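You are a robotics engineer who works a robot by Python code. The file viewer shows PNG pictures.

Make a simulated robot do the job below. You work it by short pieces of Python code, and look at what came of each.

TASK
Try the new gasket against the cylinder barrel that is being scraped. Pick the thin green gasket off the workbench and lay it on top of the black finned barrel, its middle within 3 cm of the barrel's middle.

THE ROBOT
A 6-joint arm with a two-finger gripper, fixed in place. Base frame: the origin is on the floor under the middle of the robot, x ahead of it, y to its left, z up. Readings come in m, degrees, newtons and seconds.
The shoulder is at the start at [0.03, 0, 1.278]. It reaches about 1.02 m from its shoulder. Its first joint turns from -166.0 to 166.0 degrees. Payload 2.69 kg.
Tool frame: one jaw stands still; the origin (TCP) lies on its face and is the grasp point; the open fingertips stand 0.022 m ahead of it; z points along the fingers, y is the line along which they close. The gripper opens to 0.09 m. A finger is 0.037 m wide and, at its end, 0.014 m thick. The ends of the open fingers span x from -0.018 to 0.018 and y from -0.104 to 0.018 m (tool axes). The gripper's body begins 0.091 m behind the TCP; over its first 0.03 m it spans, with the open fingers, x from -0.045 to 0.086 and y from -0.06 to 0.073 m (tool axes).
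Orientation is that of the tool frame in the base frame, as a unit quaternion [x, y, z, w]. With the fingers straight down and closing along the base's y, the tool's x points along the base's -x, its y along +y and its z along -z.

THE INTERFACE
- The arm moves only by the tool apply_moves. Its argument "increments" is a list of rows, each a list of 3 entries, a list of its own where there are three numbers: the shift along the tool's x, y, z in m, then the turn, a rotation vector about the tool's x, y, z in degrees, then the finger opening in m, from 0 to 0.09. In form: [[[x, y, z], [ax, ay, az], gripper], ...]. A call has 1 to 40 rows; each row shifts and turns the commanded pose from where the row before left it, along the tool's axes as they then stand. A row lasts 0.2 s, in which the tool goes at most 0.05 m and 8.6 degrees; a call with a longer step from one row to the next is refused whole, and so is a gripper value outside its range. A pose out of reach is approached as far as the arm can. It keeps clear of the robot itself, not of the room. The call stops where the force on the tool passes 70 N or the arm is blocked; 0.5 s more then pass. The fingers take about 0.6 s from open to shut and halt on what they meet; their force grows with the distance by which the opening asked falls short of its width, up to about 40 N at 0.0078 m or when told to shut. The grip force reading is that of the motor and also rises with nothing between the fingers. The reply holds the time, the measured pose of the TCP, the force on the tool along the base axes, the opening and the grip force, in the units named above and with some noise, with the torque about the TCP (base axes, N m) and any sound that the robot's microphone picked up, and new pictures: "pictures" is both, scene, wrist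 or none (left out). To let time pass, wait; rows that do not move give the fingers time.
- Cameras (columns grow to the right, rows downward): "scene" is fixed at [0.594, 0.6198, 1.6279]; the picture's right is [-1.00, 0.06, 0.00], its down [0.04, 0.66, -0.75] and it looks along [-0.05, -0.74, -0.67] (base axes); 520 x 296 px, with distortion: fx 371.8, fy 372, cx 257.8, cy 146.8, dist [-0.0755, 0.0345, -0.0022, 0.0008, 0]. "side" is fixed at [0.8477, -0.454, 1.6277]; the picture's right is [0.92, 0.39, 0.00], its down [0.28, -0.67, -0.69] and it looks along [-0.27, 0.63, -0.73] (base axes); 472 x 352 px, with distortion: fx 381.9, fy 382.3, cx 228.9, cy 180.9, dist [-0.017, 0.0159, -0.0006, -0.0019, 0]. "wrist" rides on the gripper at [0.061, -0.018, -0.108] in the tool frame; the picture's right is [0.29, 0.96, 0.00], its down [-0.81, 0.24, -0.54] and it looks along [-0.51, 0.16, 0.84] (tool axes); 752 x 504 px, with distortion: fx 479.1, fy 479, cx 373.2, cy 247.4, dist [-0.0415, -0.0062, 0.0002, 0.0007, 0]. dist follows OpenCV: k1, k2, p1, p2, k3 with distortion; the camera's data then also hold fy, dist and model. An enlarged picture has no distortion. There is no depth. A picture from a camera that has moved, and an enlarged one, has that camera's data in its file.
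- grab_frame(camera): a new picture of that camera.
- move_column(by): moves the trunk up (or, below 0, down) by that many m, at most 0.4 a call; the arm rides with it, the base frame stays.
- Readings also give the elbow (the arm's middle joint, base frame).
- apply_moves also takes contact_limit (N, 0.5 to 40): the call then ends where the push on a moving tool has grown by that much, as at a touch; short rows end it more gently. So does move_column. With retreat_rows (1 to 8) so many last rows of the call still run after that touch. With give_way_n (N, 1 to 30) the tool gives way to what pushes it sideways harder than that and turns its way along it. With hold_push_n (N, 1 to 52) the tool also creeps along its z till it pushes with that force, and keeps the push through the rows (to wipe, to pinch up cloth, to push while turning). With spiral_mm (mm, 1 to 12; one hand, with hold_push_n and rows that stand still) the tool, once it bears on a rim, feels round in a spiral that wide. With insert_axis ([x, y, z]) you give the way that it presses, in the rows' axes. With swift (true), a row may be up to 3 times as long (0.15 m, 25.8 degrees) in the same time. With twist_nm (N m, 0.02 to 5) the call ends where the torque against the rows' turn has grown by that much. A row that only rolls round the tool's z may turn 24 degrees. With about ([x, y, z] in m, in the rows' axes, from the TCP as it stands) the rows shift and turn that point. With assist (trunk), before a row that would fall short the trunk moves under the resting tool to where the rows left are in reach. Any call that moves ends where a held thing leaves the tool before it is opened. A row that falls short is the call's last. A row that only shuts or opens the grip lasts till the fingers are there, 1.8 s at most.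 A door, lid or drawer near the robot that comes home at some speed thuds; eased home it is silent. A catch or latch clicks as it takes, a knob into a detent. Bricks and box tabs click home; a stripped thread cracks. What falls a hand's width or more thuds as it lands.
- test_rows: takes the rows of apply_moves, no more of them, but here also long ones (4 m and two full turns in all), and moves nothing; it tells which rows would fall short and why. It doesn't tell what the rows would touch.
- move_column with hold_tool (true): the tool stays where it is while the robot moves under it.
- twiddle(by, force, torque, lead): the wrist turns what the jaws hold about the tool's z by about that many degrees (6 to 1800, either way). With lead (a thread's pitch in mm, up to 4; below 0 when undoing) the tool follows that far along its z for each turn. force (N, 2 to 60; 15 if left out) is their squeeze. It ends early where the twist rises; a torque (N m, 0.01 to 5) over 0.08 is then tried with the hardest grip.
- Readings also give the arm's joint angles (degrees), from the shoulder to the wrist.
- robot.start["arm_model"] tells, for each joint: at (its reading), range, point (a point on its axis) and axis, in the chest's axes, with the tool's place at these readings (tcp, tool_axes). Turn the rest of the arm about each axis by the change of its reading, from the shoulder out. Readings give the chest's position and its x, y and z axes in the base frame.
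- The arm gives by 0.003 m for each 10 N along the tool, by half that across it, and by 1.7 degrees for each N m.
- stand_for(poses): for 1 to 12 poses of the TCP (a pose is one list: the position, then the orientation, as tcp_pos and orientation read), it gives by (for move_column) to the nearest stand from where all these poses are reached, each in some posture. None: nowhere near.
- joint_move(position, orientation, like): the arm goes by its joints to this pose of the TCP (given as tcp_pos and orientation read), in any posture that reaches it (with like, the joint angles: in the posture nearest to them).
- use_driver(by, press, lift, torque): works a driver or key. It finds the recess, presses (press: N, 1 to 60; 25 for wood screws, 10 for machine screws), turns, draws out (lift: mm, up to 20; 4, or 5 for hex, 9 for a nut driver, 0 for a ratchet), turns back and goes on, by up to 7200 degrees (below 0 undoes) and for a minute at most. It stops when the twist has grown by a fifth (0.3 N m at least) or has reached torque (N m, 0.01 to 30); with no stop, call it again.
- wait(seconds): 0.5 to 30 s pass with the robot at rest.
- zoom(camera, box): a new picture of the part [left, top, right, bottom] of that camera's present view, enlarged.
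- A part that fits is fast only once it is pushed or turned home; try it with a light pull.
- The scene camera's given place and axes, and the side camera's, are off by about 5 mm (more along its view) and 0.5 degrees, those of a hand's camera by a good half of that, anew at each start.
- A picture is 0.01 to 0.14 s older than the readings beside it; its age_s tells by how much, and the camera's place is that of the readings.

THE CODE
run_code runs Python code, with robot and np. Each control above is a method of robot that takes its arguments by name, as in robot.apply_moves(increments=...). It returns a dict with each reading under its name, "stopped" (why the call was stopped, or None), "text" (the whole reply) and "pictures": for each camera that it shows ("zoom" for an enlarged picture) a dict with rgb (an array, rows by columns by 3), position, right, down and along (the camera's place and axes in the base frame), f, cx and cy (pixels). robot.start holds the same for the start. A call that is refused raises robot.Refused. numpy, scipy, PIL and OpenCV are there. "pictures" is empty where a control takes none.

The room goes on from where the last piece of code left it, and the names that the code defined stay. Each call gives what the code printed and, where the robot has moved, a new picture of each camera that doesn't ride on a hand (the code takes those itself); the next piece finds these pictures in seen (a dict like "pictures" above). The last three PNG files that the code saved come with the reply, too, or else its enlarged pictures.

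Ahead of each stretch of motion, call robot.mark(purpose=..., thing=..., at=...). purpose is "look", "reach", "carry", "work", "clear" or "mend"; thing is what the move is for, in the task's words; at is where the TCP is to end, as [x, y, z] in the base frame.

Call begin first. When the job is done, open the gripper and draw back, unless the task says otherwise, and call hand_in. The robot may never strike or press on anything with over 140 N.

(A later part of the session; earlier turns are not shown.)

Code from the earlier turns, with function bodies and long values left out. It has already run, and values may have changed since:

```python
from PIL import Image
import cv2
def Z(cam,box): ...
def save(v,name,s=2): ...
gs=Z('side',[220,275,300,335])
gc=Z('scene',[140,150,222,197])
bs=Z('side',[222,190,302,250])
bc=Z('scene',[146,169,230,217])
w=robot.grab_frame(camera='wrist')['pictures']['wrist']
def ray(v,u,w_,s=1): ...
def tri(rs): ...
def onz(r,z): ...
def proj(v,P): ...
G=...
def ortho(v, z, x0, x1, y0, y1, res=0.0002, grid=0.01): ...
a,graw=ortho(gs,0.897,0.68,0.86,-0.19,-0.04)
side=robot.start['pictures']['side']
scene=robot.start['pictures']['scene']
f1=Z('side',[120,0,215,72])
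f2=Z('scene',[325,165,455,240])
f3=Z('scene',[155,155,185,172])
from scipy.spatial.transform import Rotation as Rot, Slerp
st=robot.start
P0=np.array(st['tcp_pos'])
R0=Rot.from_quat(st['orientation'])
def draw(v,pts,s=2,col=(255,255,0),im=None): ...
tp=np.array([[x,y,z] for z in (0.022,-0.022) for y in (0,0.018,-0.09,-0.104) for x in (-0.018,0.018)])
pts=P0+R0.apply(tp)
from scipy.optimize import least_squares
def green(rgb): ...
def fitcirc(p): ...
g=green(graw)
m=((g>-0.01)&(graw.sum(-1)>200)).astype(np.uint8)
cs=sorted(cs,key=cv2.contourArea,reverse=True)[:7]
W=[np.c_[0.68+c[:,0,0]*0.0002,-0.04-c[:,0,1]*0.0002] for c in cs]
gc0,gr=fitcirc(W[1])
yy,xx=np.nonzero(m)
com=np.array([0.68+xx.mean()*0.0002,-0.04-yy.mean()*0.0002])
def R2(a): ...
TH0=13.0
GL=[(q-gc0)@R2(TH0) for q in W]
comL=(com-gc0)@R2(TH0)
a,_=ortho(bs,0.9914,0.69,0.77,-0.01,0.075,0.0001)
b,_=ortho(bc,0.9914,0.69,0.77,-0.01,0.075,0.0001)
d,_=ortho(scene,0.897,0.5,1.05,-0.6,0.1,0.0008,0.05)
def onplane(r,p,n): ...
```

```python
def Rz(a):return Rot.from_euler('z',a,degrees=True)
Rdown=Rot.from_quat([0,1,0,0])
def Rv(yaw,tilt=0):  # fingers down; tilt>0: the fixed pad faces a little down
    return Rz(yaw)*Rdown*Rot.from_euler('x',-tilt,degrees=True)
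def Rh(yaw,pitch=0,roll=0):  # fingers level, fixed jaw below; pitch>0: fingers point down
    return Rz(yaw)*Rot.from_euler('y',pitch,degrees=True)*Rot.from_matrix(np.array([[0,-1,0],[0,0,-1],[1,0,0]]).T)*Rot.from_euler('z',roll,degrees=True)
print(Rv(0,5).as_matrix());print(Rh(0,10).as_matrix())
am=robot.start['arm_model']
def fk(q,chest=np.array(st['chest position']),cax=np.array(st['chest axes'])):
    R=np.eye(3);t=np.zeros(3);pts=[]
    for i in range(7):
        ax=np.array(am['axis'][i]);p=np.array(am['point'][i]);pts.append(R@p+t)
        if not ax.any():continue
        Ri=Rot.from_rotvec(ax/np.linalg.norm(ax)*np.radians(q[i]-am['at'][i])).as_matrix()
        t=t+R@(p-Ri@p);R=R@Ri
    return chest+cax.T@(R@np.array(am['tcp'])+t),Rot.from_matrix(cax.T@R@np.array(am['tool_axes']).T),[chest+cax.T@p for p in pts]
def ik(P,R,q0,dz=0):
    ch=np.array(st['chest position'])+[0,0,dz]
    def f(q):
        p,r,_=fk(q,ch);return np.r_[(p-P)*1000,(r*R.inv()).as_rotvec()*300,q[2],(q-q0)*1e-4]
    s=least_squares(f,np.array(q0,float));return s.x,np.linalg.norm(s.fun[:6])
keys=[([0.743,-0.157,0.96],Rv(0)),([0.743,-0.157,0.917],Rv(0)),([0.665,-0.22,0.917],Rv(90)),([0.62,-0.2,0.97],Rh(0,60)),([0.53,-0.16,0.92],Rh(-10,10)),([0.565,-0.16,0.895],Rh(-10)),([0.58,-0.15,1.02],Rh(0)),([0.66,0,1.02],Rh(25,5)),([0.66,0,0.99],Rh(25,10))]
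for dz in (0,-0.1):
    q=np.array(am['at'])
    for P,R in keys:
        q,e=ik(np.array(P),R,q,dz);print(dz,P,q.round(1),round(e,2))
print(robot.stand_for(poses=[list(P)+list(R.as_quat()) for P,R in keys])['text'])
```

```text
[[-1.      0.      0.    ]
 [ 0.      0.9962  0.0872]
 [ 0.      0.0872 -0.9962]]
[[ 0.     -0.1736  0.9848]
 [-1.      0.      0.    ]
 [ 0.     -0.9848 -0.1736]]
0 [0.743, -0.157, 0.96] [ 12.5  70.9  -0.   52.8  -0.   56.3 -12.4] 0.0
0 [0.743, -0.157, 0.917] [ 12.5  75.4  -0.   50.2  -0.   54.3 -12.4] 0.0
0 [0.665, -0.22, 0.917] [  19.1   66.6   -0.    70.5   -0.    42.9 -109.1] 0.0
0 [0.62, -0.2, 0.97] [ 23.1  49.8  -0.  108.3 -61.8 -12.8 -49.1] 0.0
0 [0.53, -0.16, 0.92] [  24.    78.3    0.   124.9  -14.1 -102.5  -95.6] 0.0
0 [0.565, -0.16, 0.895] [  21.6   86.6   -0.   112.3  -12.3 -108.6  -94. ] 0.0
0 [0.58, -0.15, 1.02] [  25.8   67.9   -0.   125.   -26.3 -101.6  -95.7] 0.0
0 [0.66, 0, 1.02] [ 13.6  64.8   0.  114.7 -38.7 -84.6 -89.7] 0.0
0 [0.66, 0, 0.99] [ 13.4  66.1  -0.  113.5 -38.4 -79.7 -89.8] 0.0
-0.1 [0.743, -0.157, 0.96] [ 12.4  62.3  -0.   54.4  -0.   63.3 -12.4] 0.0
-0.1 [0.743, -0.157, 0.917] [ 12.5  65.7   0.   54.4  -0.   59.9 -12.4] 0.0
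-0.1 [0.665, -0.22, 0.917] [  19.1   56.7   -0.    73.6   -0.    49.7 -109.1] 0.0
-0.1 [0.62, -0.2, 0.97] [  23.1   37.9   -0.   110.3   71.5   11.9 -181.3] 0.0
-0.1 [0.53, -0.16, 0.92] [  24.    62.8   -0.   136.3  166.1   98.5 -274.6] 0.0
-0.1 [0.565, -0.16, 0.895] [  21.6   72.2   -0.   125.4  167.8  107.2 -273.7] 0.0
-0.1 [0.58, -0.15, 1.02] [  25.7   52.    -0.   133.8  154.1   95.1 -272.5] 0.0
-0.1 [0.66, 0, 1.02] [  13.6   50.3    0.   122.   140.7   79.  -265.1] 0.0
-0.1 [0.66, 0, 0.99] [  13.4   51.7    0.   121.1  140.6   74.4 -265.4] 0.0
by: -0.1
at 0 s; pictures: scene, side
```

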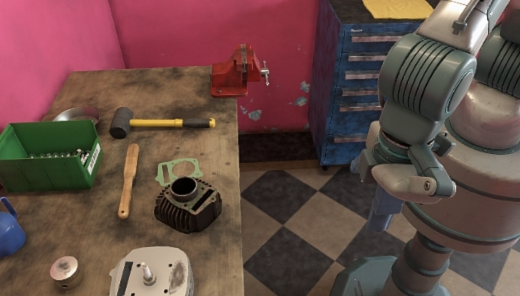

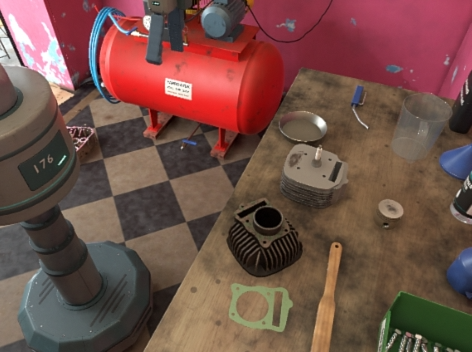

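```python
def SF(ks):return robot.stand_for(poses=[list(map(float,P))+list(map(float,R.as_quat())) for P,R in ks])['text']
for k in keys:print(k[0],SF([k]))
ex=[([0.53,-0.16,0.895],Rh(-17)),([0.565,-0.17,0.895],Rh(-17)),([0.53,-0.16,0.895],Rh(0)),([0.50,-0.16,0.9],Rh(-17)),([0.565,-0.17,1.02],Rh(-17)),([0.69,-0.025,0.99],Rh(55,10)),([0.72,-0.035,0.99],Rh(80,10))]
for k in ex:print(k[0],SF([k]))
print(SF(keys+ex))
for dz in (0,-0.1,-0.2):
    for P,R in ex:
        q,e=ik(np.array(P),R,np.array([20,70,0,120,0,-100,-90.]),dz);print(dz,P,q.round(1),round(e,2),fk(q,np.array(st['chest position'])+[0,0,dz])[2][5])
```

```text
[0.743, -0.157, 0.96] by: 0.0
[0.743, -0.157, 0.917] by: -0.1
[0.665, -0.22, 0.917] by: -0.1
[0.62, -0.2, 0.97] by: 0.0
[0.53, -0.16, 0.92] by: 0.0
[0.565, -0.16, 0.895] by: 0.0
[0.58, -0.15, 1.02] by: 0.0
[0.66, 0, 1.02] by: 0.0
[0.66, 0, 0.99] by: 0.0
[0.53, -0.16, 0.895] by: 0.0
[0.565, -0.17, 0.895] by: 0.0
[0.53, -0.16, 0.895] by: 0.0
[0.5, -0.16, 0.9] by: -0.2
[0.565, -0.17, 1.02] by: 0.0
[0.69, -0.025, 0.99] by: 0.0
[0.72, -0.035, 0.99] by: -0.2
Traceback (most recent call last):
  File "code10", line 6, in <module>
    print(SF(keys+ex))
          ~~^^^^^^^^^
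  File "code10", line 2, in SF
    def SF(ks):return robot.stand_for(poses=[list(map(float,P))+list(map(float,R.as_quat())) for P,R in ks])['text']
                      ~~~~~~~~~~~~~~~^^^^^^^^^^^^^^^^^^^^^^^^^^^^^^^^^^^^^^^^^^^^^^^^^^^^^^^^^^^^^^^^^^^^^^^
Refused: poses must be a list of 1 to 12 entries
at 0 s; pictures: scene, side
```

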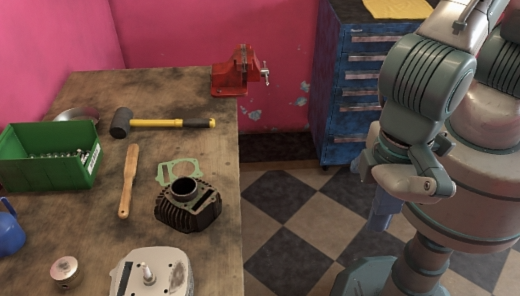

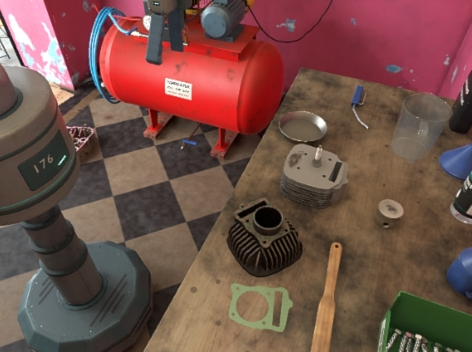

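```python
last=robot.start
def pose(r=None):
    r=r or last;return np.array(r['tcp_pos']),Rot.from_quat(r['orientation'])
def rows_from(P,R,path):
    rows=[]
    for p,r,g in path:
        p=np.array(p,float)
        rows.append([[float(x) for x in R.inv().apply(p-P)],[float(x) for x in (R.inv()*r).as_rotvec(degrees=True)],float(g)])
        P,R=p,r
    return rows
P,R=pose()
test=[([0.70,-0.12,1.08],Rv(0),0),([0.743,-0.157,0.96],Rv(0),0),([0.743,-0.157,0.917],Rv(0),0),([0.665,-0.22,0.917],Rv(90),0),([0.665,-0.22,0.95],Rv(72),0),([0.53,-0.17,0.92],Rh(-18,10),0),([0.565,-0.17,0.895],Rh(-18),0),([0.58,-0.15,1.02],Rh(0),0),([0.66,0,1.02],Rh(25,5),0),([0.66,0,0.99],Rh(25,10),0)]
print(robot.test_rows(increments=rows_from(P,R,test))['text'])
for z in (0.95,0.93,0.922,0.91,0.89):print(z,SF([([0.743,-0.157,z],Rv(0))]),SF([([0.665,-0.22,z],Rv(90))]))
```

```text
every row is in reach
0.95 by: 0.0 by: 0.0
0.93 by: -0.1 by: -0.1
0.922 by: -0.1 by: -0.1
0.91 by: -0.1 by: -0.1
0.89 by: -0.1 by: -0.1
at 0 s; pictures: scene, side
```

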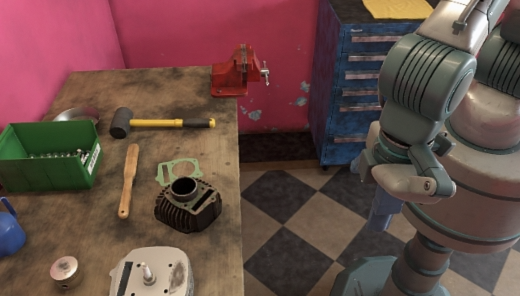

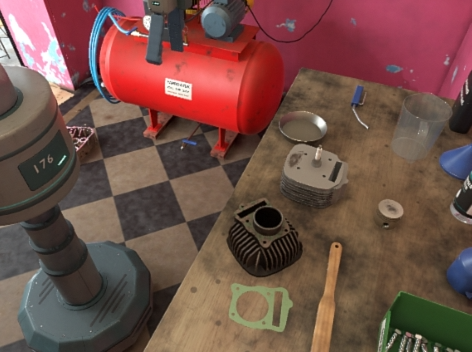

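```python
from math import comb
def ease(n,ramp=0.3):
    t=(np.arange(n)+.5)/n
    v=np.sin(np.clip(np.minimum(t,1-t)/ramp,0,1)*np.pi/2)
    return np.cumsum(v)/v.sum()
def bez(ctrl,ss):
    ctrl=np.array(ctrl,float);n=len(ctrl)-1;t=np.linspace(0,1,1000)
    c=sum(comb(n,i)*(t**i*(1-t)**(n-i))[:,None]*ctrl[i] for i in range(n+1))
    L=np.r_[0,np.cumsum(np.linalg.norm(np.diff(c,axis=0),axis=1))];L=L/L[-1] if L[-1]>0 else t
    return np.stack([np.interp(ss,L,c[:,k]) for k in range(3)],-1)
def slerp(Ra,Rb,s):return Ra*Rot.from_rotvec((Ra.inv()*Rb).as_rotvec()*float(np.clip(s,0,1)))
def chk(rows):
    print(len(rows),'rows; max step',max(np.linalg.norm(r[0]) for r in rows),max(np.linalg.norm(r[1]) for r in rows))
def go(rows,**k):
    global last
    last=robot.apply_moves(increments=rows,**k);print(last['text']);return last
P,R=pose()
T=np.array([0.743,-0.157,0.95])
ss=ease(21)
ps=bez([P,[0.58,0.05,1.17],[0.743,-0.157,1.12],T],ss)
gr_=[0.09]*8+[0.075,0.06,0.045,0.03,0.015]+[0.0]*8
rows=rows_from(P,R,[(p,slerp(R,Rv(0),s),g) for p,s,g in zip(ps,ss,gr_)]);chk(rows);print(ps[8:])
robot.mark(purpose='reach',thing='thin green gasket',at=[0.743,-0.157,0.919])
r=go(rows,pictures='wrist')
w1=robot.grab_frame(camera='wrist')['pictures']['wrist'];save(w1,'w.png',1.5)
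def around(cam,p,wd):
    v={'side':side,'scene':scene}[cam];u,w_=proj(v,np.array(p))[0];H,Wd=v['rgb'].shape[:2];ht=wd*H/Wd
    l=int(np.clip(u-wd/2,0,Wd-wd));t=int(np.clip(w_-ht/2,0,H-ht))
    return Z(cam,[l,t,int(l+wd),int(t+ht)])
s1=around('side',T-[0,0,0.025],110);c1=around('scene',T-[0,0,0.02],110);save(s1,'s.png');save(c1,'c.png')
```

```text
21 rows; max step 0.04071394900864106 0.00696976637264818
[[ 0.5579  0.0777  1.1588]
 [ 0.5826  0.0464  1.1507]
 [ 0.6071  0.0154  1.1411]
 [ 0.6313 -0.0153  1.1296]
 [ 0.655  -0.0453  1.1156]
 [ 0.6778 -0.0743  1.0984]
 [ 0.6993 -0.1015  1.0771]
 [ 0.7179 -0.1251  1.0509]
 [ 0.7314 -0.1423  1.0216]
 [ 0.7391 -0.1521  0.9931]
 [ 0.7422 -0.156   0.9699]
 [ 0.743  -0.1569  0.9551]
 [ 0.743  -0.157   0.95  ]]
t: 5.4
tcp_pos: [0.7421, -0.1596, 0.9522]
orientation: [-0.001, 1.0, 0.002, 0.002]
contact_force: [-0.9, 0.2, -0.7]
moment: [0.03, -0.02, 0.02]
gripper_width: 0.0002
grip_force: 28.9
joint angles: [12.8, 70.4, 0.0, 54.6, 0.4, 54.6, -13.1]
elbow: [0.4159, -0.088, 1.3747]
joints allow a turn about the tool's z of: [180.0, -160.0]
trunk travel left (down, up): [-0.347, 0.193]
chest position: [0.005, -0.0019, 1.2777]
chest axes: [[1.0, 0.0, -0.0042], [0.0, 1.0, 0.0008], [0.0042, -0.0008, 1.0]]
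at 5 s; pictures: scene, side, w.png, s.png, c.png
```

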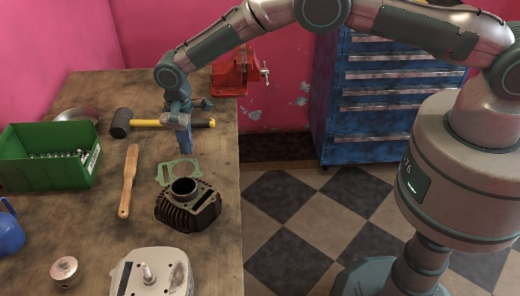

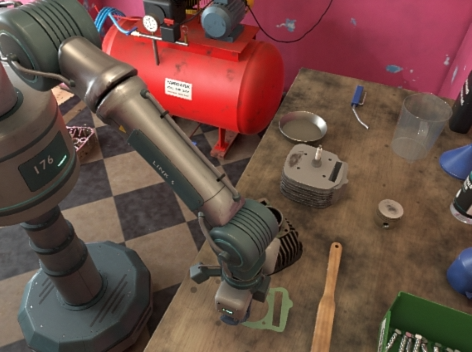

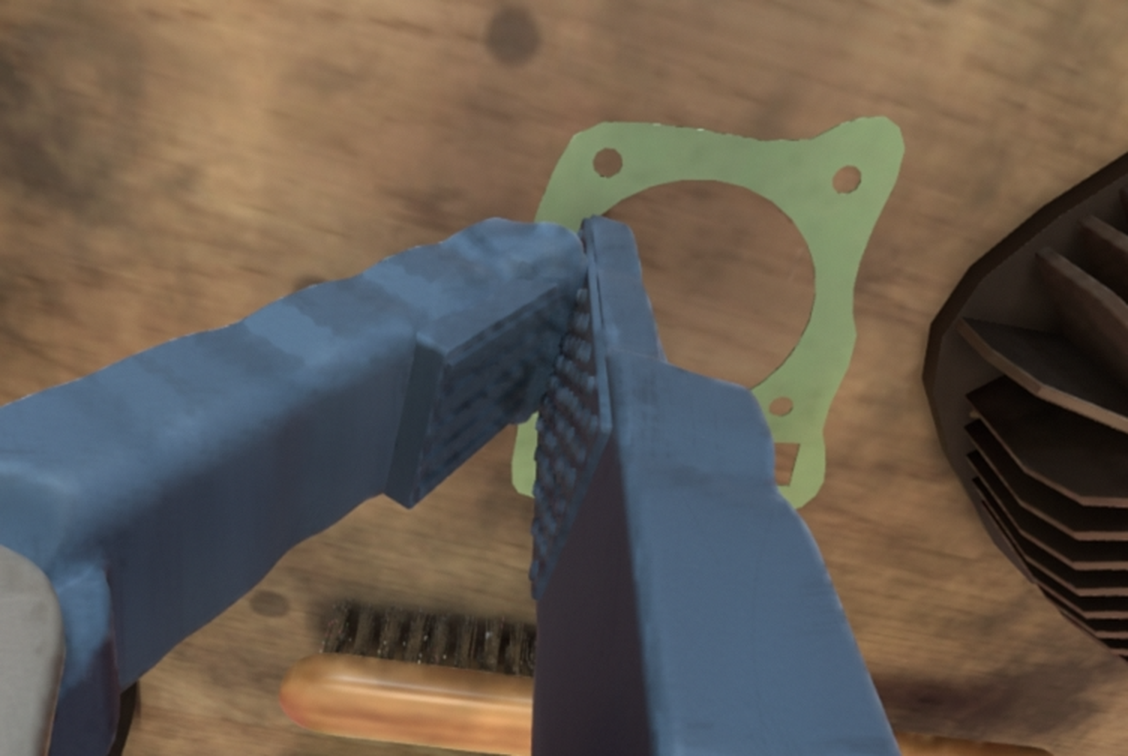

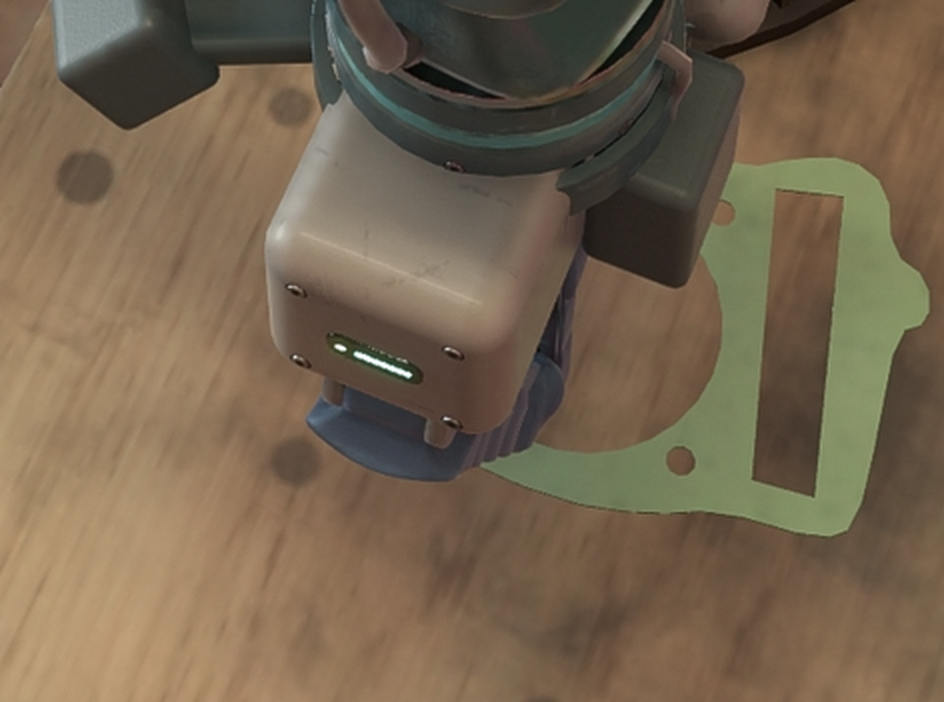

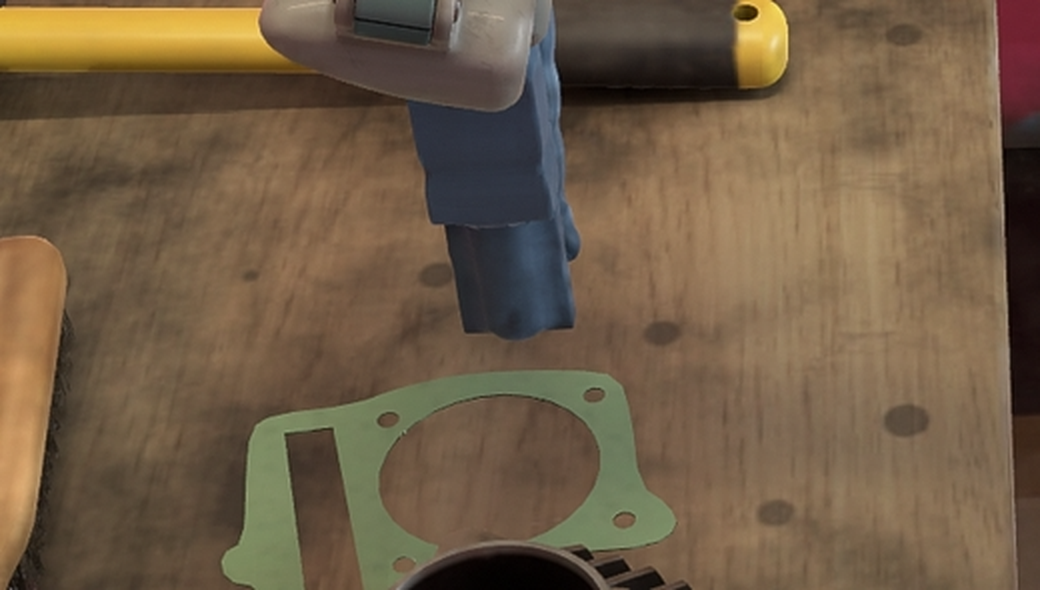

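```python
for k,uv in {'hA':(847,179),'hB':(608,162),'hD':(781,406)}.items():
    rw=ray(w1,*uv,1.5)
    print(k,onz(rw,0.897),tri([rw,ray(gs,*G[k][0],2),ray(gc,*G[k][1],2)]))
a,_=ortho(w1,0.897,0.68,0.86,-0.19,-0.04)
for q in W: cv2.polylines(a,[np.c_[(q[:,0]-0.68)/0.0002,(-0.04-q[:,1])/0.0002].astype(np.int32)],True,(255,0,0),1)
save(a,'a.png',1)
wz=Z('wrist',[260,120,480,270]);save(wz,'wz.png',1.5)
r=robot.grab_frame(camera='wrist');print(r['text'],r['pictures']['wrist']['position'],w1['position'],last['pictures']['wrist']['position'])
```

```text
hA [ 0.711  -0.1003  0.897 ] (array([ 0.7139, -0.0973,  0.8955]), [np.float64(0.0031397810694581848), np.float64(0.0023454228652077277), np.float64(0.0013829280246978042)])
hB [ 0.7236 -0.1543  0.897 ] (array([ 0.7264, -0.1518,  0.8952]), [np.float64(0.003085254620597332), np.float64(0.002372762769811321), np.float64(0.0011504760316964323)])
hD [ 0.7738 -0.0862  0.897 ] (array([ 0.7771, -0.083 ,  0.895 ]), [np.float64(0.0023679996591932976), np.float64(0.0022914878994912827), np.float64(0.0009194030753410975)])
taken [ 0.6815 -0.179   1.059 ] [ 0.6815 -0.179   1.059 ] [ 0.6815 -0.179   1.059 ]
at 5 s; pictures: a.png, wz.png
```

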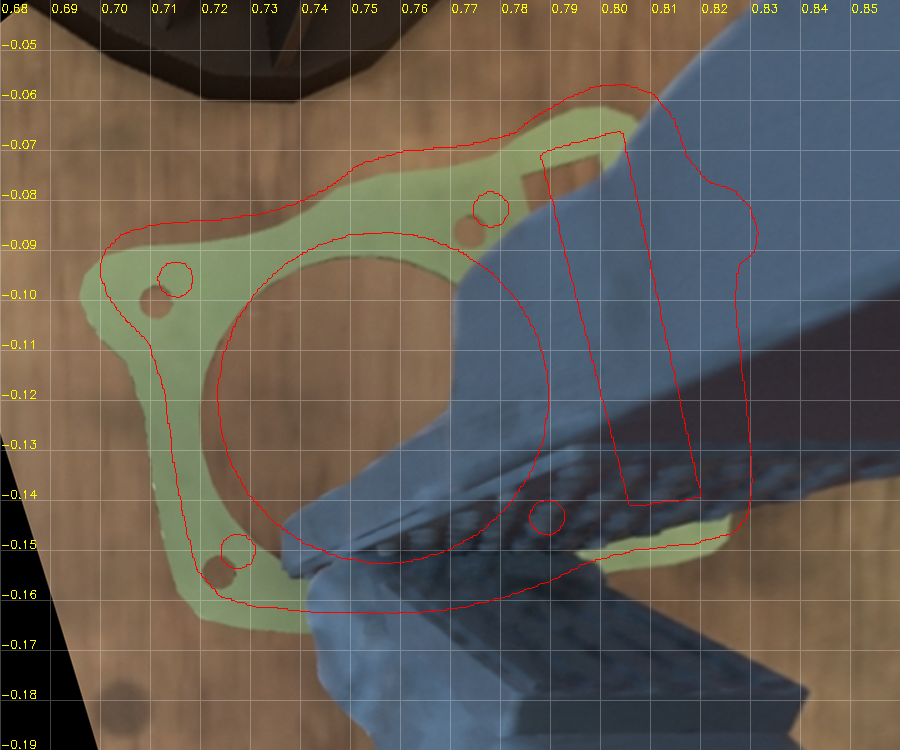

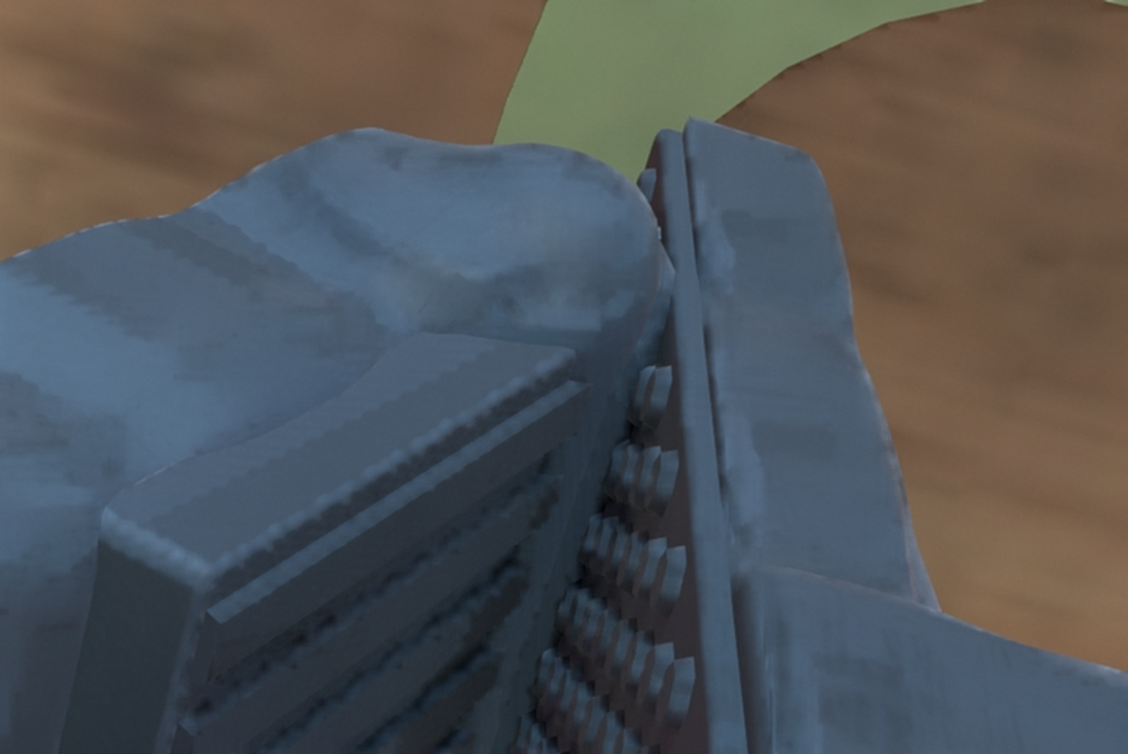

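```python
TIP=np.array([0,0,0.022])
P,R=pose()
Rt=Rv(0,2)
T=np.array([0.740,-0.162,0.897])-Rt.apply(TIP)
hs=[0.030,0.0255,0.021,0.0165,0.012,0.0085,0.006,0.0045]+list(0.0035-0.001*np.arange(11))
path=[]
for i,h_ in enumerate(hs):
    s=min(1,(i+1)/5)
    path.append((np.r_[P[:2]+(T-P)[:2]*s,T[2]+h_],slerp(R,Rt,s),0.0))
rows=rows_from(P,R,path);chk(rows)
robot.mark(purpose='reach',thing='thin green gasket',at=[float(x) for x in T])
r=go(rows,contact_limit=2.5)
w2=robot.grab_frame(camera='wrist')['pictures']['wrist'];save(w2,'w.png',1.5)
c1=around('scene',T-[0,0,0.015],90);save(c1,'c.png')
P,R=pose();print('tip',P+R.apply(TIP))
```

```text
19 rows; max step 0.0045637479627557 0.35785158548137797
t: 8.2
tcp_pos: [0.7405, -0.1625, 0.922]
orientation: [-0.001, 1.0, 0.016, -0.001]
contact_force: [0.2, -0.1, 0.1]
moment: [0.01, 0.0, 0.01]
gripper_width: 0.0002
grip_force: 29.1
joint angles: [13.4, 73.9, 0.0, 52.2, 2.3, 54.3, -14.9]
elbow: [0.4208, -0.0947, 1.3505]
joints allow a turn about the tool's z of: [180.0, -150.0]
trunk travel left (down, up): [-0.347, 0.193]
chest position: [0.0052, -0.002, 1.2777]
chest axes: [[1.0, 0.0, -0.0044], [0.0, 1.0, 0.0009], [0.0044, -0.0009, 1.0]]
stopped in row 11: the force on the tool changed by as much as was asked; the commanded pose now lies on the row's line, as far along as the tool got
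tip [ 0.7405 -0.1618  0.9   ]
at 8 s; pictures: scene, side, w.png, c.png
```

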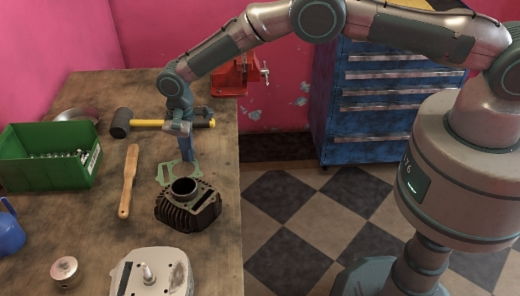

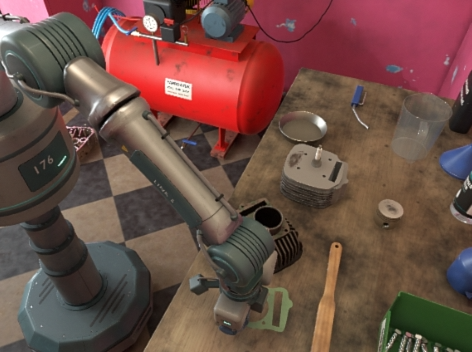

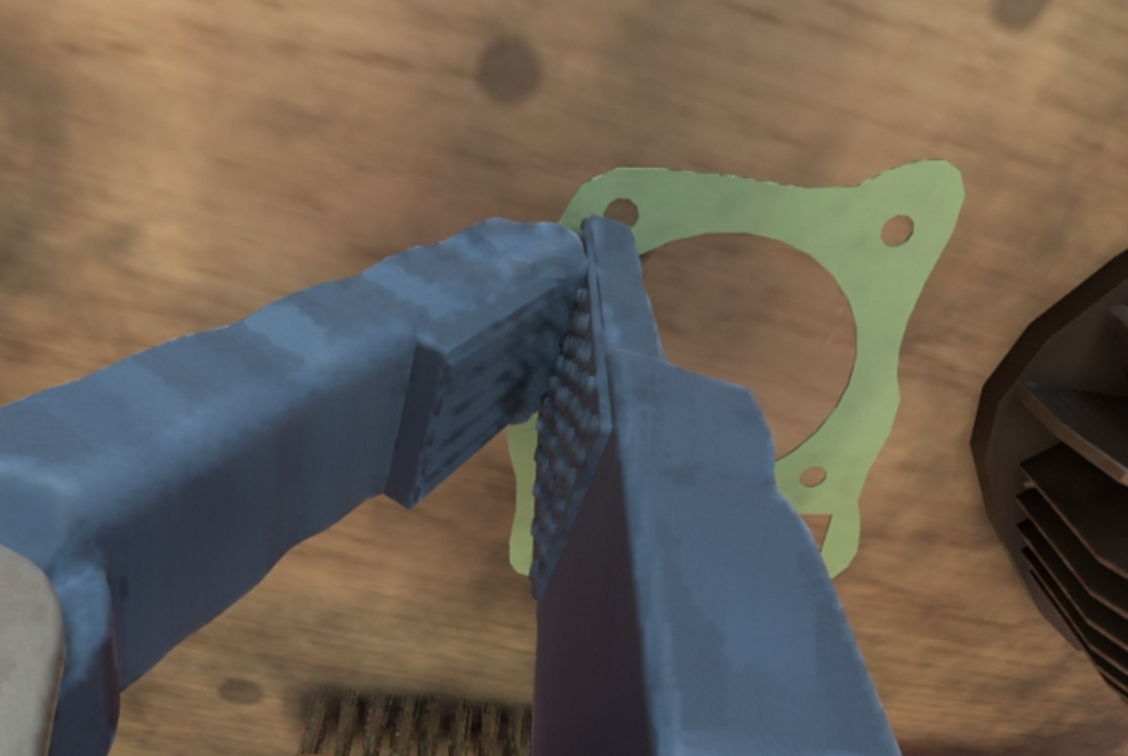

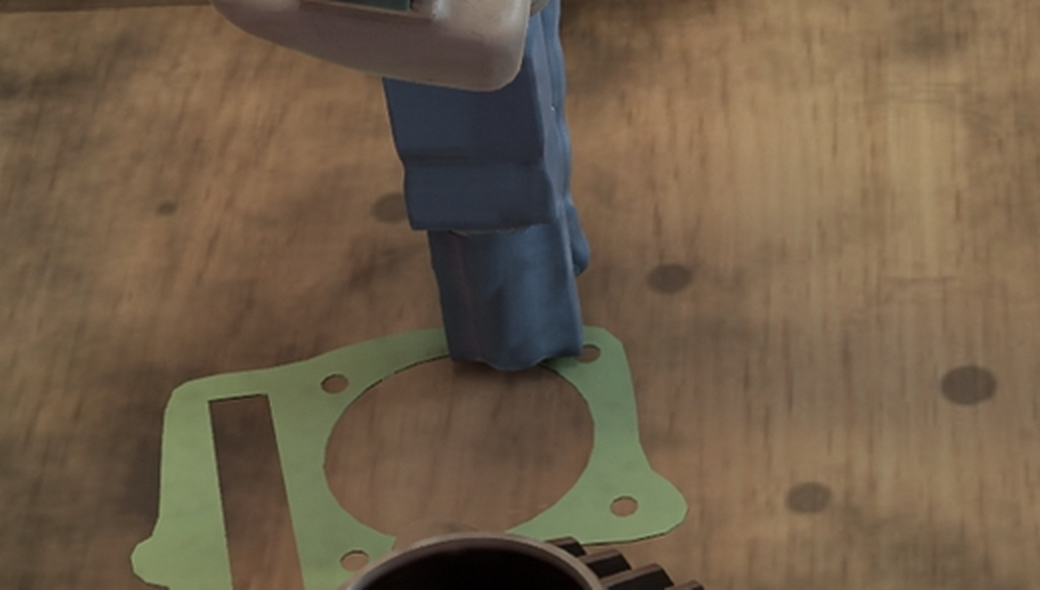

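```python
ZB=0.8995
OFF=np.array([-0.004,-0.004])
P,R=pose();tip0=P+R.apply(TIP)
ctrl=[tip0,[0.725,-0.225,tip0[2]],[0.668,-0.235,tip0[2]]]
YT=95
# clearance to the barrel's foot and margin of the centre of mass
foot=np.array([[0.645,0.0],[0.685,-0.043],[0.705,-0.054],[0.722,-0.060],[0.740,-0.060],[0.76,-0.052],[0.785,-0.028],[0.81,0.01]])
for s in np.linspace(0,1,6):
    t=bez(ctrl,[s])[0];o=(W[0]+OFF-tip0[:2])@R2(YT*s).T+t[:2];cm=(com+OFF-tip0[:2])@R2(YT*s).T+t[:2]
    print(round(s,1),t,'gap',(np.interp(o[:,0],foot[:,0],foot[:,1])-o[:,1]).min().round(4),'minx',o[:,0].min().round(4),'com',cm)
ss=0.45*ease(12,0.2)
path=[]
for t,s in zip(bez(ctrl,ss),ss):
    Rr=Rz(YT*s)*R;path.append((t-Rr.apply(TIP),Rr,0.0))
rows=[[[0,0,0.0005],[0,0,0],0.0],[[0,0,0.0003],[0,0,0],0.0]]+rows_from(P,R,path);chk(rows)
robot.mark(purpose='work',thing='thin green gasket',at=[0.668,-0.235,0.922])
r=go(rows,hold_push_n=4)
w3=robot.grab_frame(camera='wrist')['pictures']['wrist'];save(w3,'w.png',1.5)
P,R=pose();print('tip',P+R.apply(TIP))
c1=around('scene',P+[0,0.02,-0.02],110);save(c1,'c.png')
```

```text
0.0 [ 0.7405 -0.1618  0.9   ] gap 0.02 minx 0.696 com [ 0.7694 -0.1153]
0.2 [ 0.7336 -0.1827  0.9   ] gap 0.0145 minx 0.6704 com [ 0.7458 -0.1292]
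0.4 [ 0.723  -0.2018  0.9   ] gap 0.025 minx 0.647 com [ 0.7171 -0.1473]
0.6 [ 0.7079 -0.2177  0.9   ] gap 0.057 minx 0.6266 com [ 0.6847 -0.1681]
0.8 [ 0.6891 -0.2289  0.9   ] gap 0.0941 minx 0.6047 com [ 0.6509 -0.1896]
1.0 [ 0.668 -0.235  0.9  ] gap 0.1493 minx 0.5621 com [ 0.6191 -0.2102]
14 rows; max step 0.004774069739264949 4.148142278095837
t: 11.5
tcp_pos: [0.7204, -0.2067, 0.9234]
orientation: [-0.364, 0.931, 0.016, -0.005]
contact_force: [1.9, 0.9, 4.3]
moment: [0.05, -0.1, 0.02]
gripper_width: 0.0002
grip_force: 28.9
joint angles: [17.0, 73.2, 0.0, 53.7, 1.3, 54.5, -60.5]
elbow: [0.4123, -0.116, 1.3568]
joints allow a turn about the tool's z of: [230.0, -110.0]
trunk travel left (down, up): [-0.347, 0.193]
chest position: [0.0047, -0.0021, 1.2777]
chest axes: [[1.0, -0.0001, -0.004], [0.0001, 1.0, 0.001], [0.004, -0.001, 1.0]]
tip [ 0.7199 -0.2061  0.9014]
at 11 s; pictures: scene, side, w.png, c.png
```

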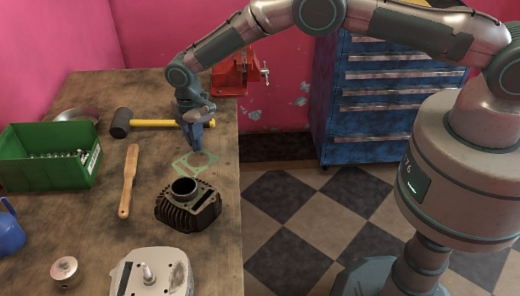

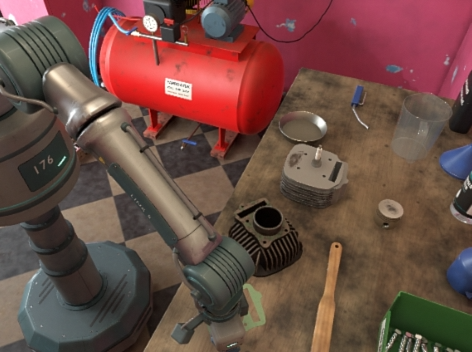

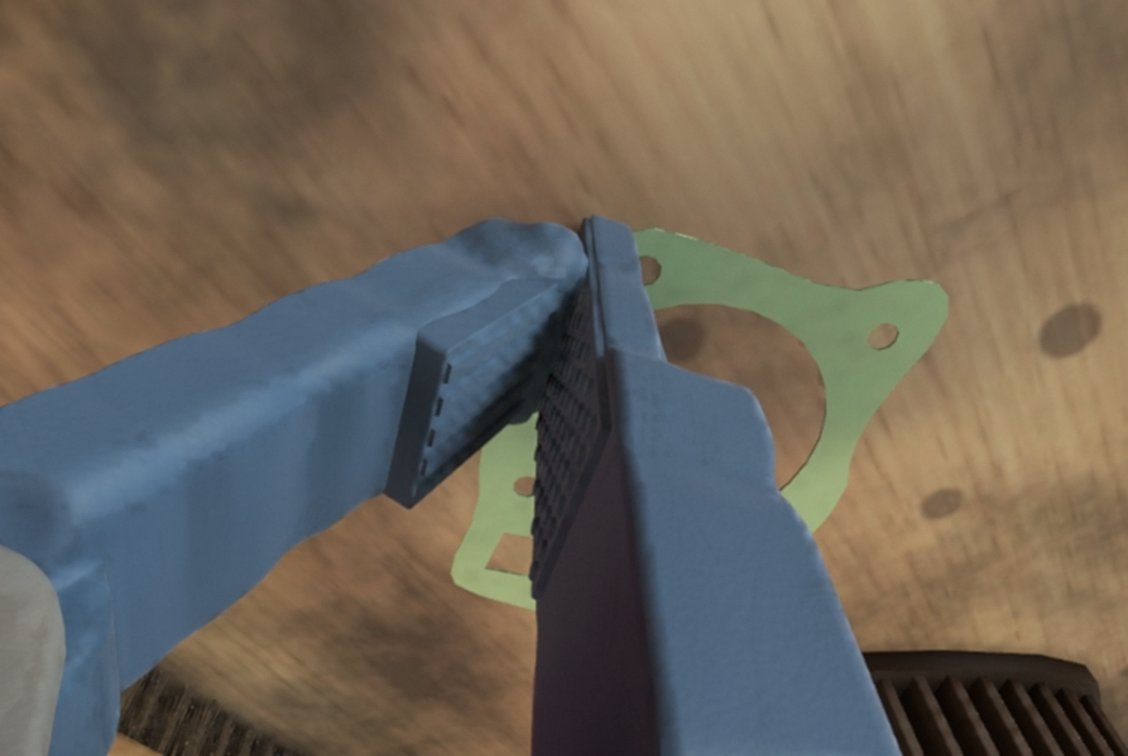

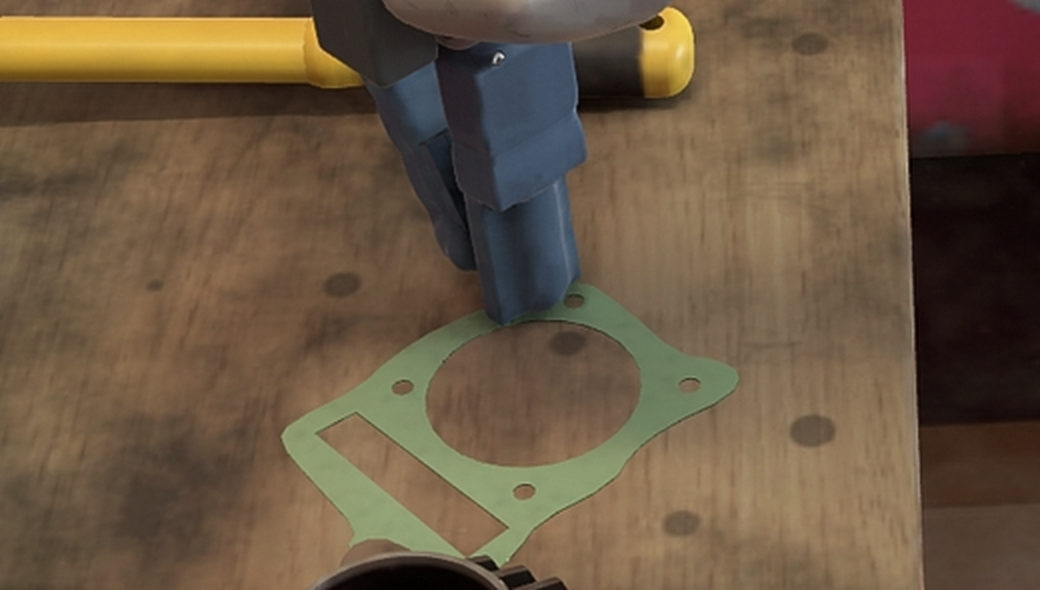

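```python
FE={'hA':[0.7151,-0.0958],'hB':[0.7276,-0.1502],'hC':[0.7894,-0.1434],'hD':[0.7781,-0.0819],'s1':[0.7884,-0.0708],'s2':[0.8044,-0.0663],'s3':[0.8204,-0.1395],'s4':[0.806,-0.1413]}
FL={k:(np.array(v)-gc0)@R2(TH0) for k,v in FE.items()}
def fit2(pts):
    A=np.array([FL[k] for k in pts]);Bq=np.array([p[:2] for p in pts.values()])
    a=(A-A.mean(0))@[1,1j];b=(Bq-Bq.mean(0))@[1,1j];z=(a.conj()@b)/(a.conj()@a)
    th=np.degrees(np.angle(z));return Bq.mean(0)-R2(th)@A.mean(0),th,abs(z)
print('before',fit2({k:onz(ray(w2,*uv,1.5),0.9) for k,uv in {'hA':(897,230),'hB':(621,214),'hD':(813,476)}.items()}))
print('hover',fit2({k:onz(ray(w1,*uv,1.5),0.9) for k,uv in {'hA':(847,179),'hB':(608,162),'hD':(781,406)}.items()}))
gw=fit2({k:onz(ray(w3,*uv,1.5),0.9) for k,uv in {'hA':(883,336),'hB':(647,270),'hC':(525,486),'s3':(486,568),'s4':(504,533)}.items()});print('wrist',gw)
print('scene',fit2({k:onz(ray(c1,*uv,2),0.897)[:2]+OFF for k,uv in {'hA':(689,385),'hB':(574,300),'hC':(402,387),'hD':(524,491),'s3':(316,432),'s4':(356,412),'s1':(509,527)}.items()}))
def plan(items,x0=0.52,x1=0.84,y0=-0.3,y1=-0.04,res=0.0003):
    im=np.full((int((y1-y0)/res),int((x1-x0)/res),3),255,np.uint8)
    f=lambda q:np.c_[(q[:,0]-x0)/res,(y1-q[:,1])/res].round().astype(np.int32)
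    for x in np.arange(x0,x1,0.02):cv2.polylines(im,[f(np.array([[x,y0],[x,y1]]))],False,(225,225,225));cv2.putText(im,'%.2f'%x,(int((x-x0)/res),12),0,.4,(0,0,0))
    for y in np.arange(y0,y1,0.02):cv2.polylines(im,[f(np.array([[x0,y],[x1,y]]))],False,(225,225,225));cv2.putText(im,'%.2f'%y,(0,int((y1-y)/res)),0,.4,(0,0,0))
    for q,c in items:cv2.polylines(im,[f(np.array(q))],True,c,1)
    return im
def gask(c,th,col=(0,140,0)):return [(q@R2(th).T+c,col) for q in GL]+[((comL+0.001*np.array([[1,0],[0,1],[-1,0],[0,-1]]))@R2(th).T+c,col)]
def fing(P,R):return [((P+R.apply([[-.018,0,.022],[.018,0,.022],[.018,.012,.022],[-.018,.012,.022]]))[:,:2],(0,0,255))]
save(plan(gask(gw[0],gw[1])+fing(P,R)+[([[0.597,-0.3],[0.597,0]],(0,0,0))]),'p.png',1)
c2=around('scene',P+[0,0.0,-0.015],45);save(c2,'c.png')
```

```text
before (array([ 0.7504, -0.126 ]), np.float64(13.103191067788464), np.float64(0.9768239172570531))
hover (array([ 0.7515, -0.125 ]), np.float64(13.116788258971008), np.float64(0.9768723410964444))
wrist (array([ 0.7113, -0.1615]), np.float64(42.673884973296616), np.float64(0.9763390205519935))
scene (array([ 0.7131, -0.1596]), np.float64(42.59897685916915), np.float64(0.9855909822837015))
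at 11 s; pictures: p.png, c.png
```

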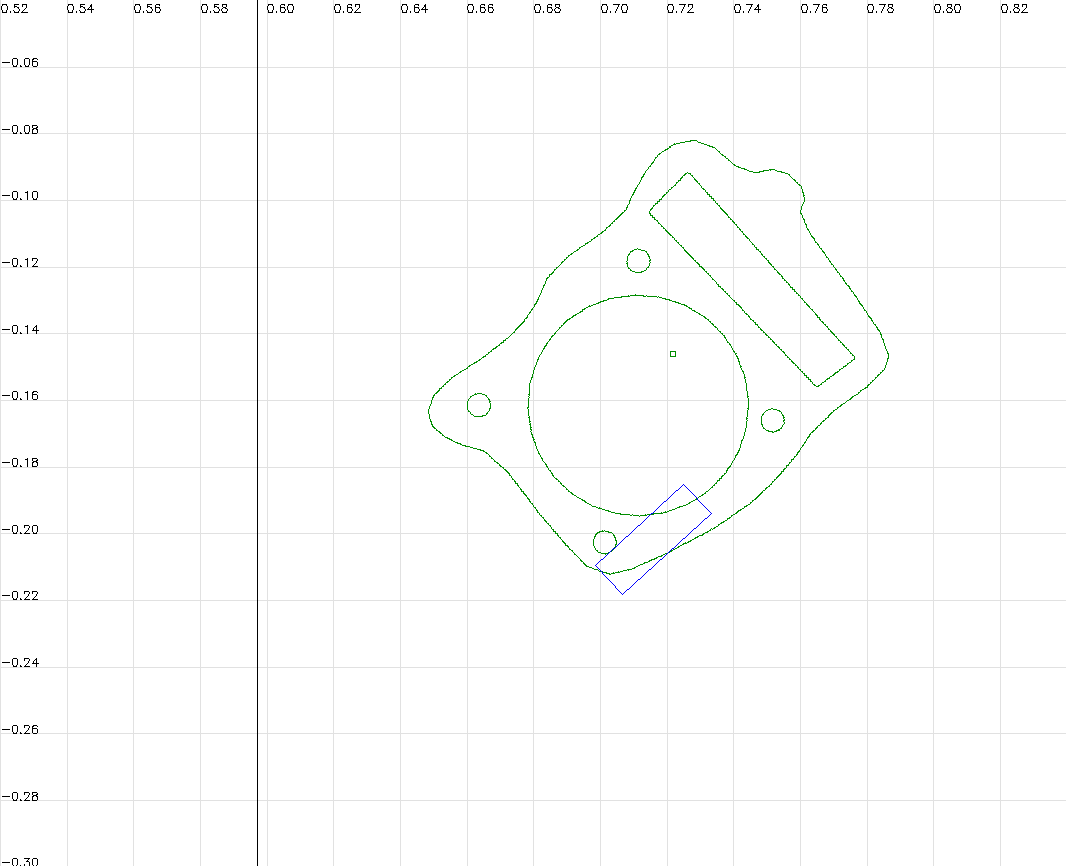

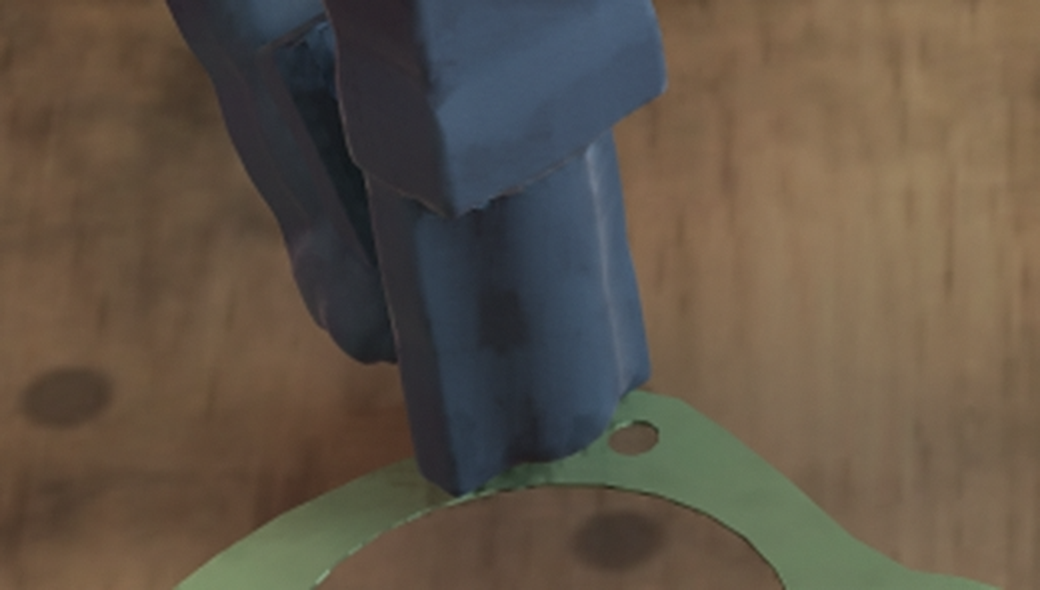

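```python
def yaw_of(R):
    y=R.apply([0,1,0]);return np.degrees(np.arctan2(-y[0],y[1]))
def slide(to,yaw,tilt,n,push,pt=TIP):
    P,R=pose();t0=P+R.apply(pt);t1=np.array([to[0],to[1],t0[2]]);Rt=Rv(yaw,tilt)
    path=[]
    for s in ease(n,0.25):
        Rr=slerp(R,Rt,s);path.append((t0+(t1-t0)*s-Rr.apply(pt),Rr,0.0))
    rows=rows_from(P,R,path);chk(rows)
    return go(rows,hold_push_n=push)
P,R=pose();print(yaw_of(R))
robot.mark(purpose='work',thing='thin green gasket',at=[0.668,-0.21,0.922])
r=slide([0.698,-0.21],78,0.5,11,5)
w3=robot.grab_frame(camera='wrist')['pictures']['wrist'];save(w3,'w.png',1.5)
P,R=pose();print('tip',P+R.apply(TIP))
c1=around('scene',P+[-0.01,0.03,-0.02],110);save(c1,'c.png')
```

```text
42.71099791978748
11 rows; max step 0.0024895369638576323 3.9007322424708657
t: 14.1
tcp_pos: [0.6981, -0.2094, 0.9225]
orientation: [-0.63, 0.777, 0.0, -0.004]
contact_force: [1.7, 0.3, 4.4]
moment: [-0.01, -0.06, -0.04]
gripper_width: 0.0002
grip_force: 29.1
joint angles: [17.3, 69.0, 0.0, 63.2, -0.5, 47.7, -95.0]
elbow: [0.4049, -0.1203, 1.385]
joints allow a turn about the tool's z of: [260.0, -70.0]
trunk travel left (down, up): [-0.347, 0.193]
chest position: [0.0045, -0.0021, 1.2777]
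chest axes: [[1.0, 0.0, -0.0039], [0.0, 1.0, 0.001], [0.0039, -0.001, 1.0]]
tip [ 0.698  -0.2095  0.9005]
at 14 s; pictures: scene, side, w.png, c.png
```

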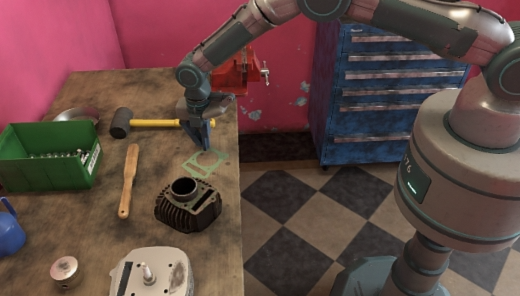

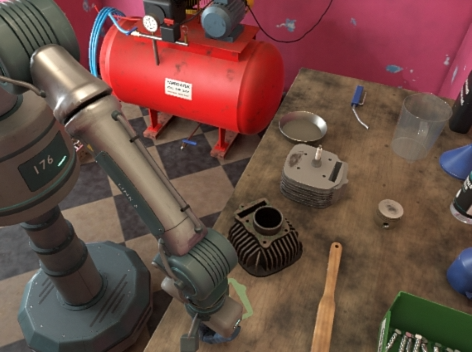

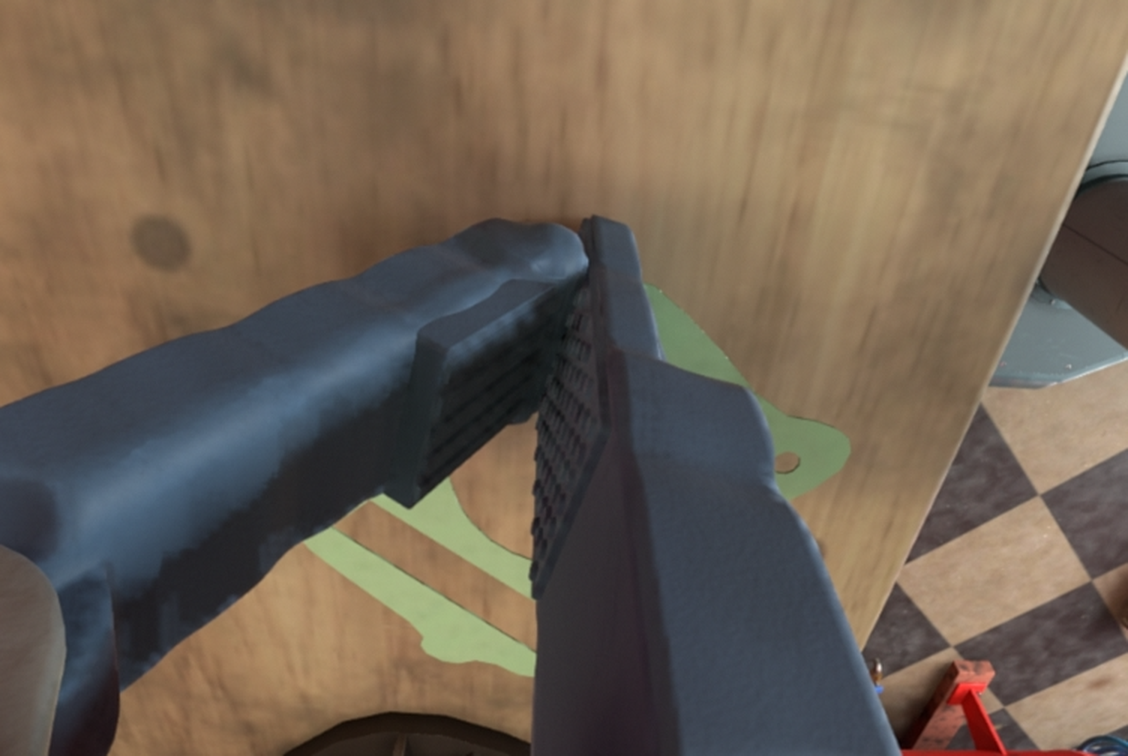

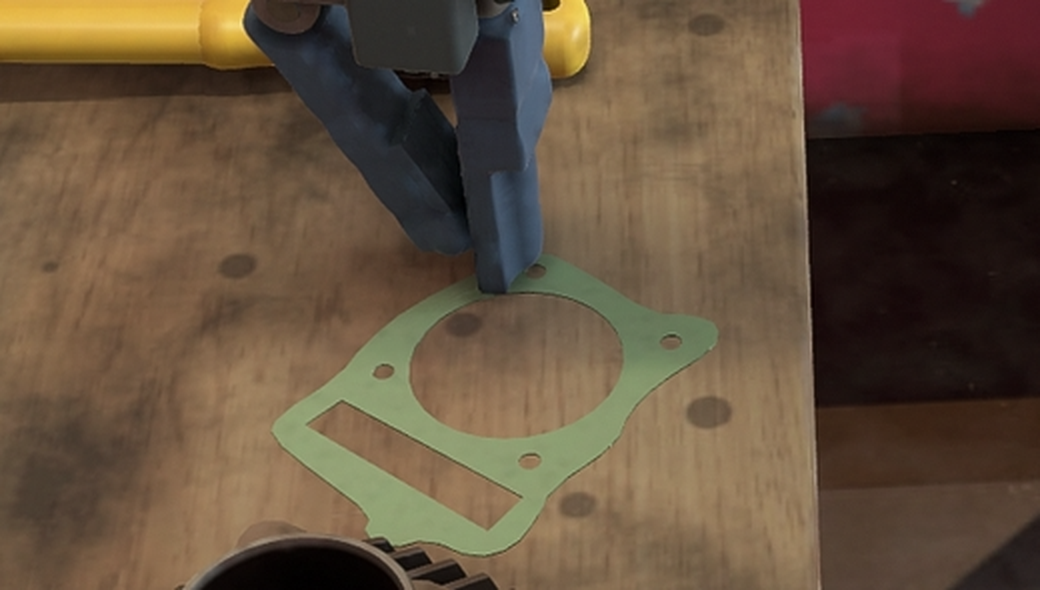

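```python
OFF=np.array([-0.0055,-0.0055])
gsn=fit2({k:onz(ray(c1,*uv,2),0.897)[:2]+OFF for k,uv in {'hA':(671,342),'hB':(536,271),'hC':(383,371),'hD':(530,461),'s3':(304,423),'s4':(342,400),'s1':(522,496),'s2':(488,529)}.items()});print(gsn)
print('hA wrist',onz(ray(w3,787,462,1.5),0.9),R2(gsn[1])@FL['hA']+gsn[0])
print('edge',[onz(ray(w3,*uv,1.5),0.897) for uv in [(1127,60),(1030,290),(865,645)]],[onz(ray(c1,*uv,2),0.897)[:2]+OFF for uv in [(801,20),(820,570)]])
save(plan(gask(gsn[0],gsn[1])+gask(gw[0],gw[1],(200,200,200))+fing(P,R)+[([[0.597,-0.3],[0.597,0]],(0,0,0))]),'p.png',1)
c2=around('scene',P+[0,0.0,0.0],65)
tp=np.array([[-0.016,y,z] for z in (0.022,0.012,0.002,-0.008,-0.018) for y in (0,0.018)])
save(draw(c2,P+R.apply(tp)-np.r_[OFF,0.003]),'c.png',1)
```

```text
(array([ 0.6855, -0.164 ]), np.float64(50.47227556531482), np.float64(0.9854695417189459))
hA wrist [ 0.6425 -0.1707  0.9   ] [ 0.6381 -0.1704]
edge [array([ 0.6019, -0.2629,  0.897 ]), array([ 0.6011, -0.2174,  0.897 ]), array([ 0.6001, -0.102 ,  0.897 ])] [array([ 0.5957, -0.3279]), array([ 0.5955, -0.0719])]
at 14 s; pictures: p.png, c.png
```

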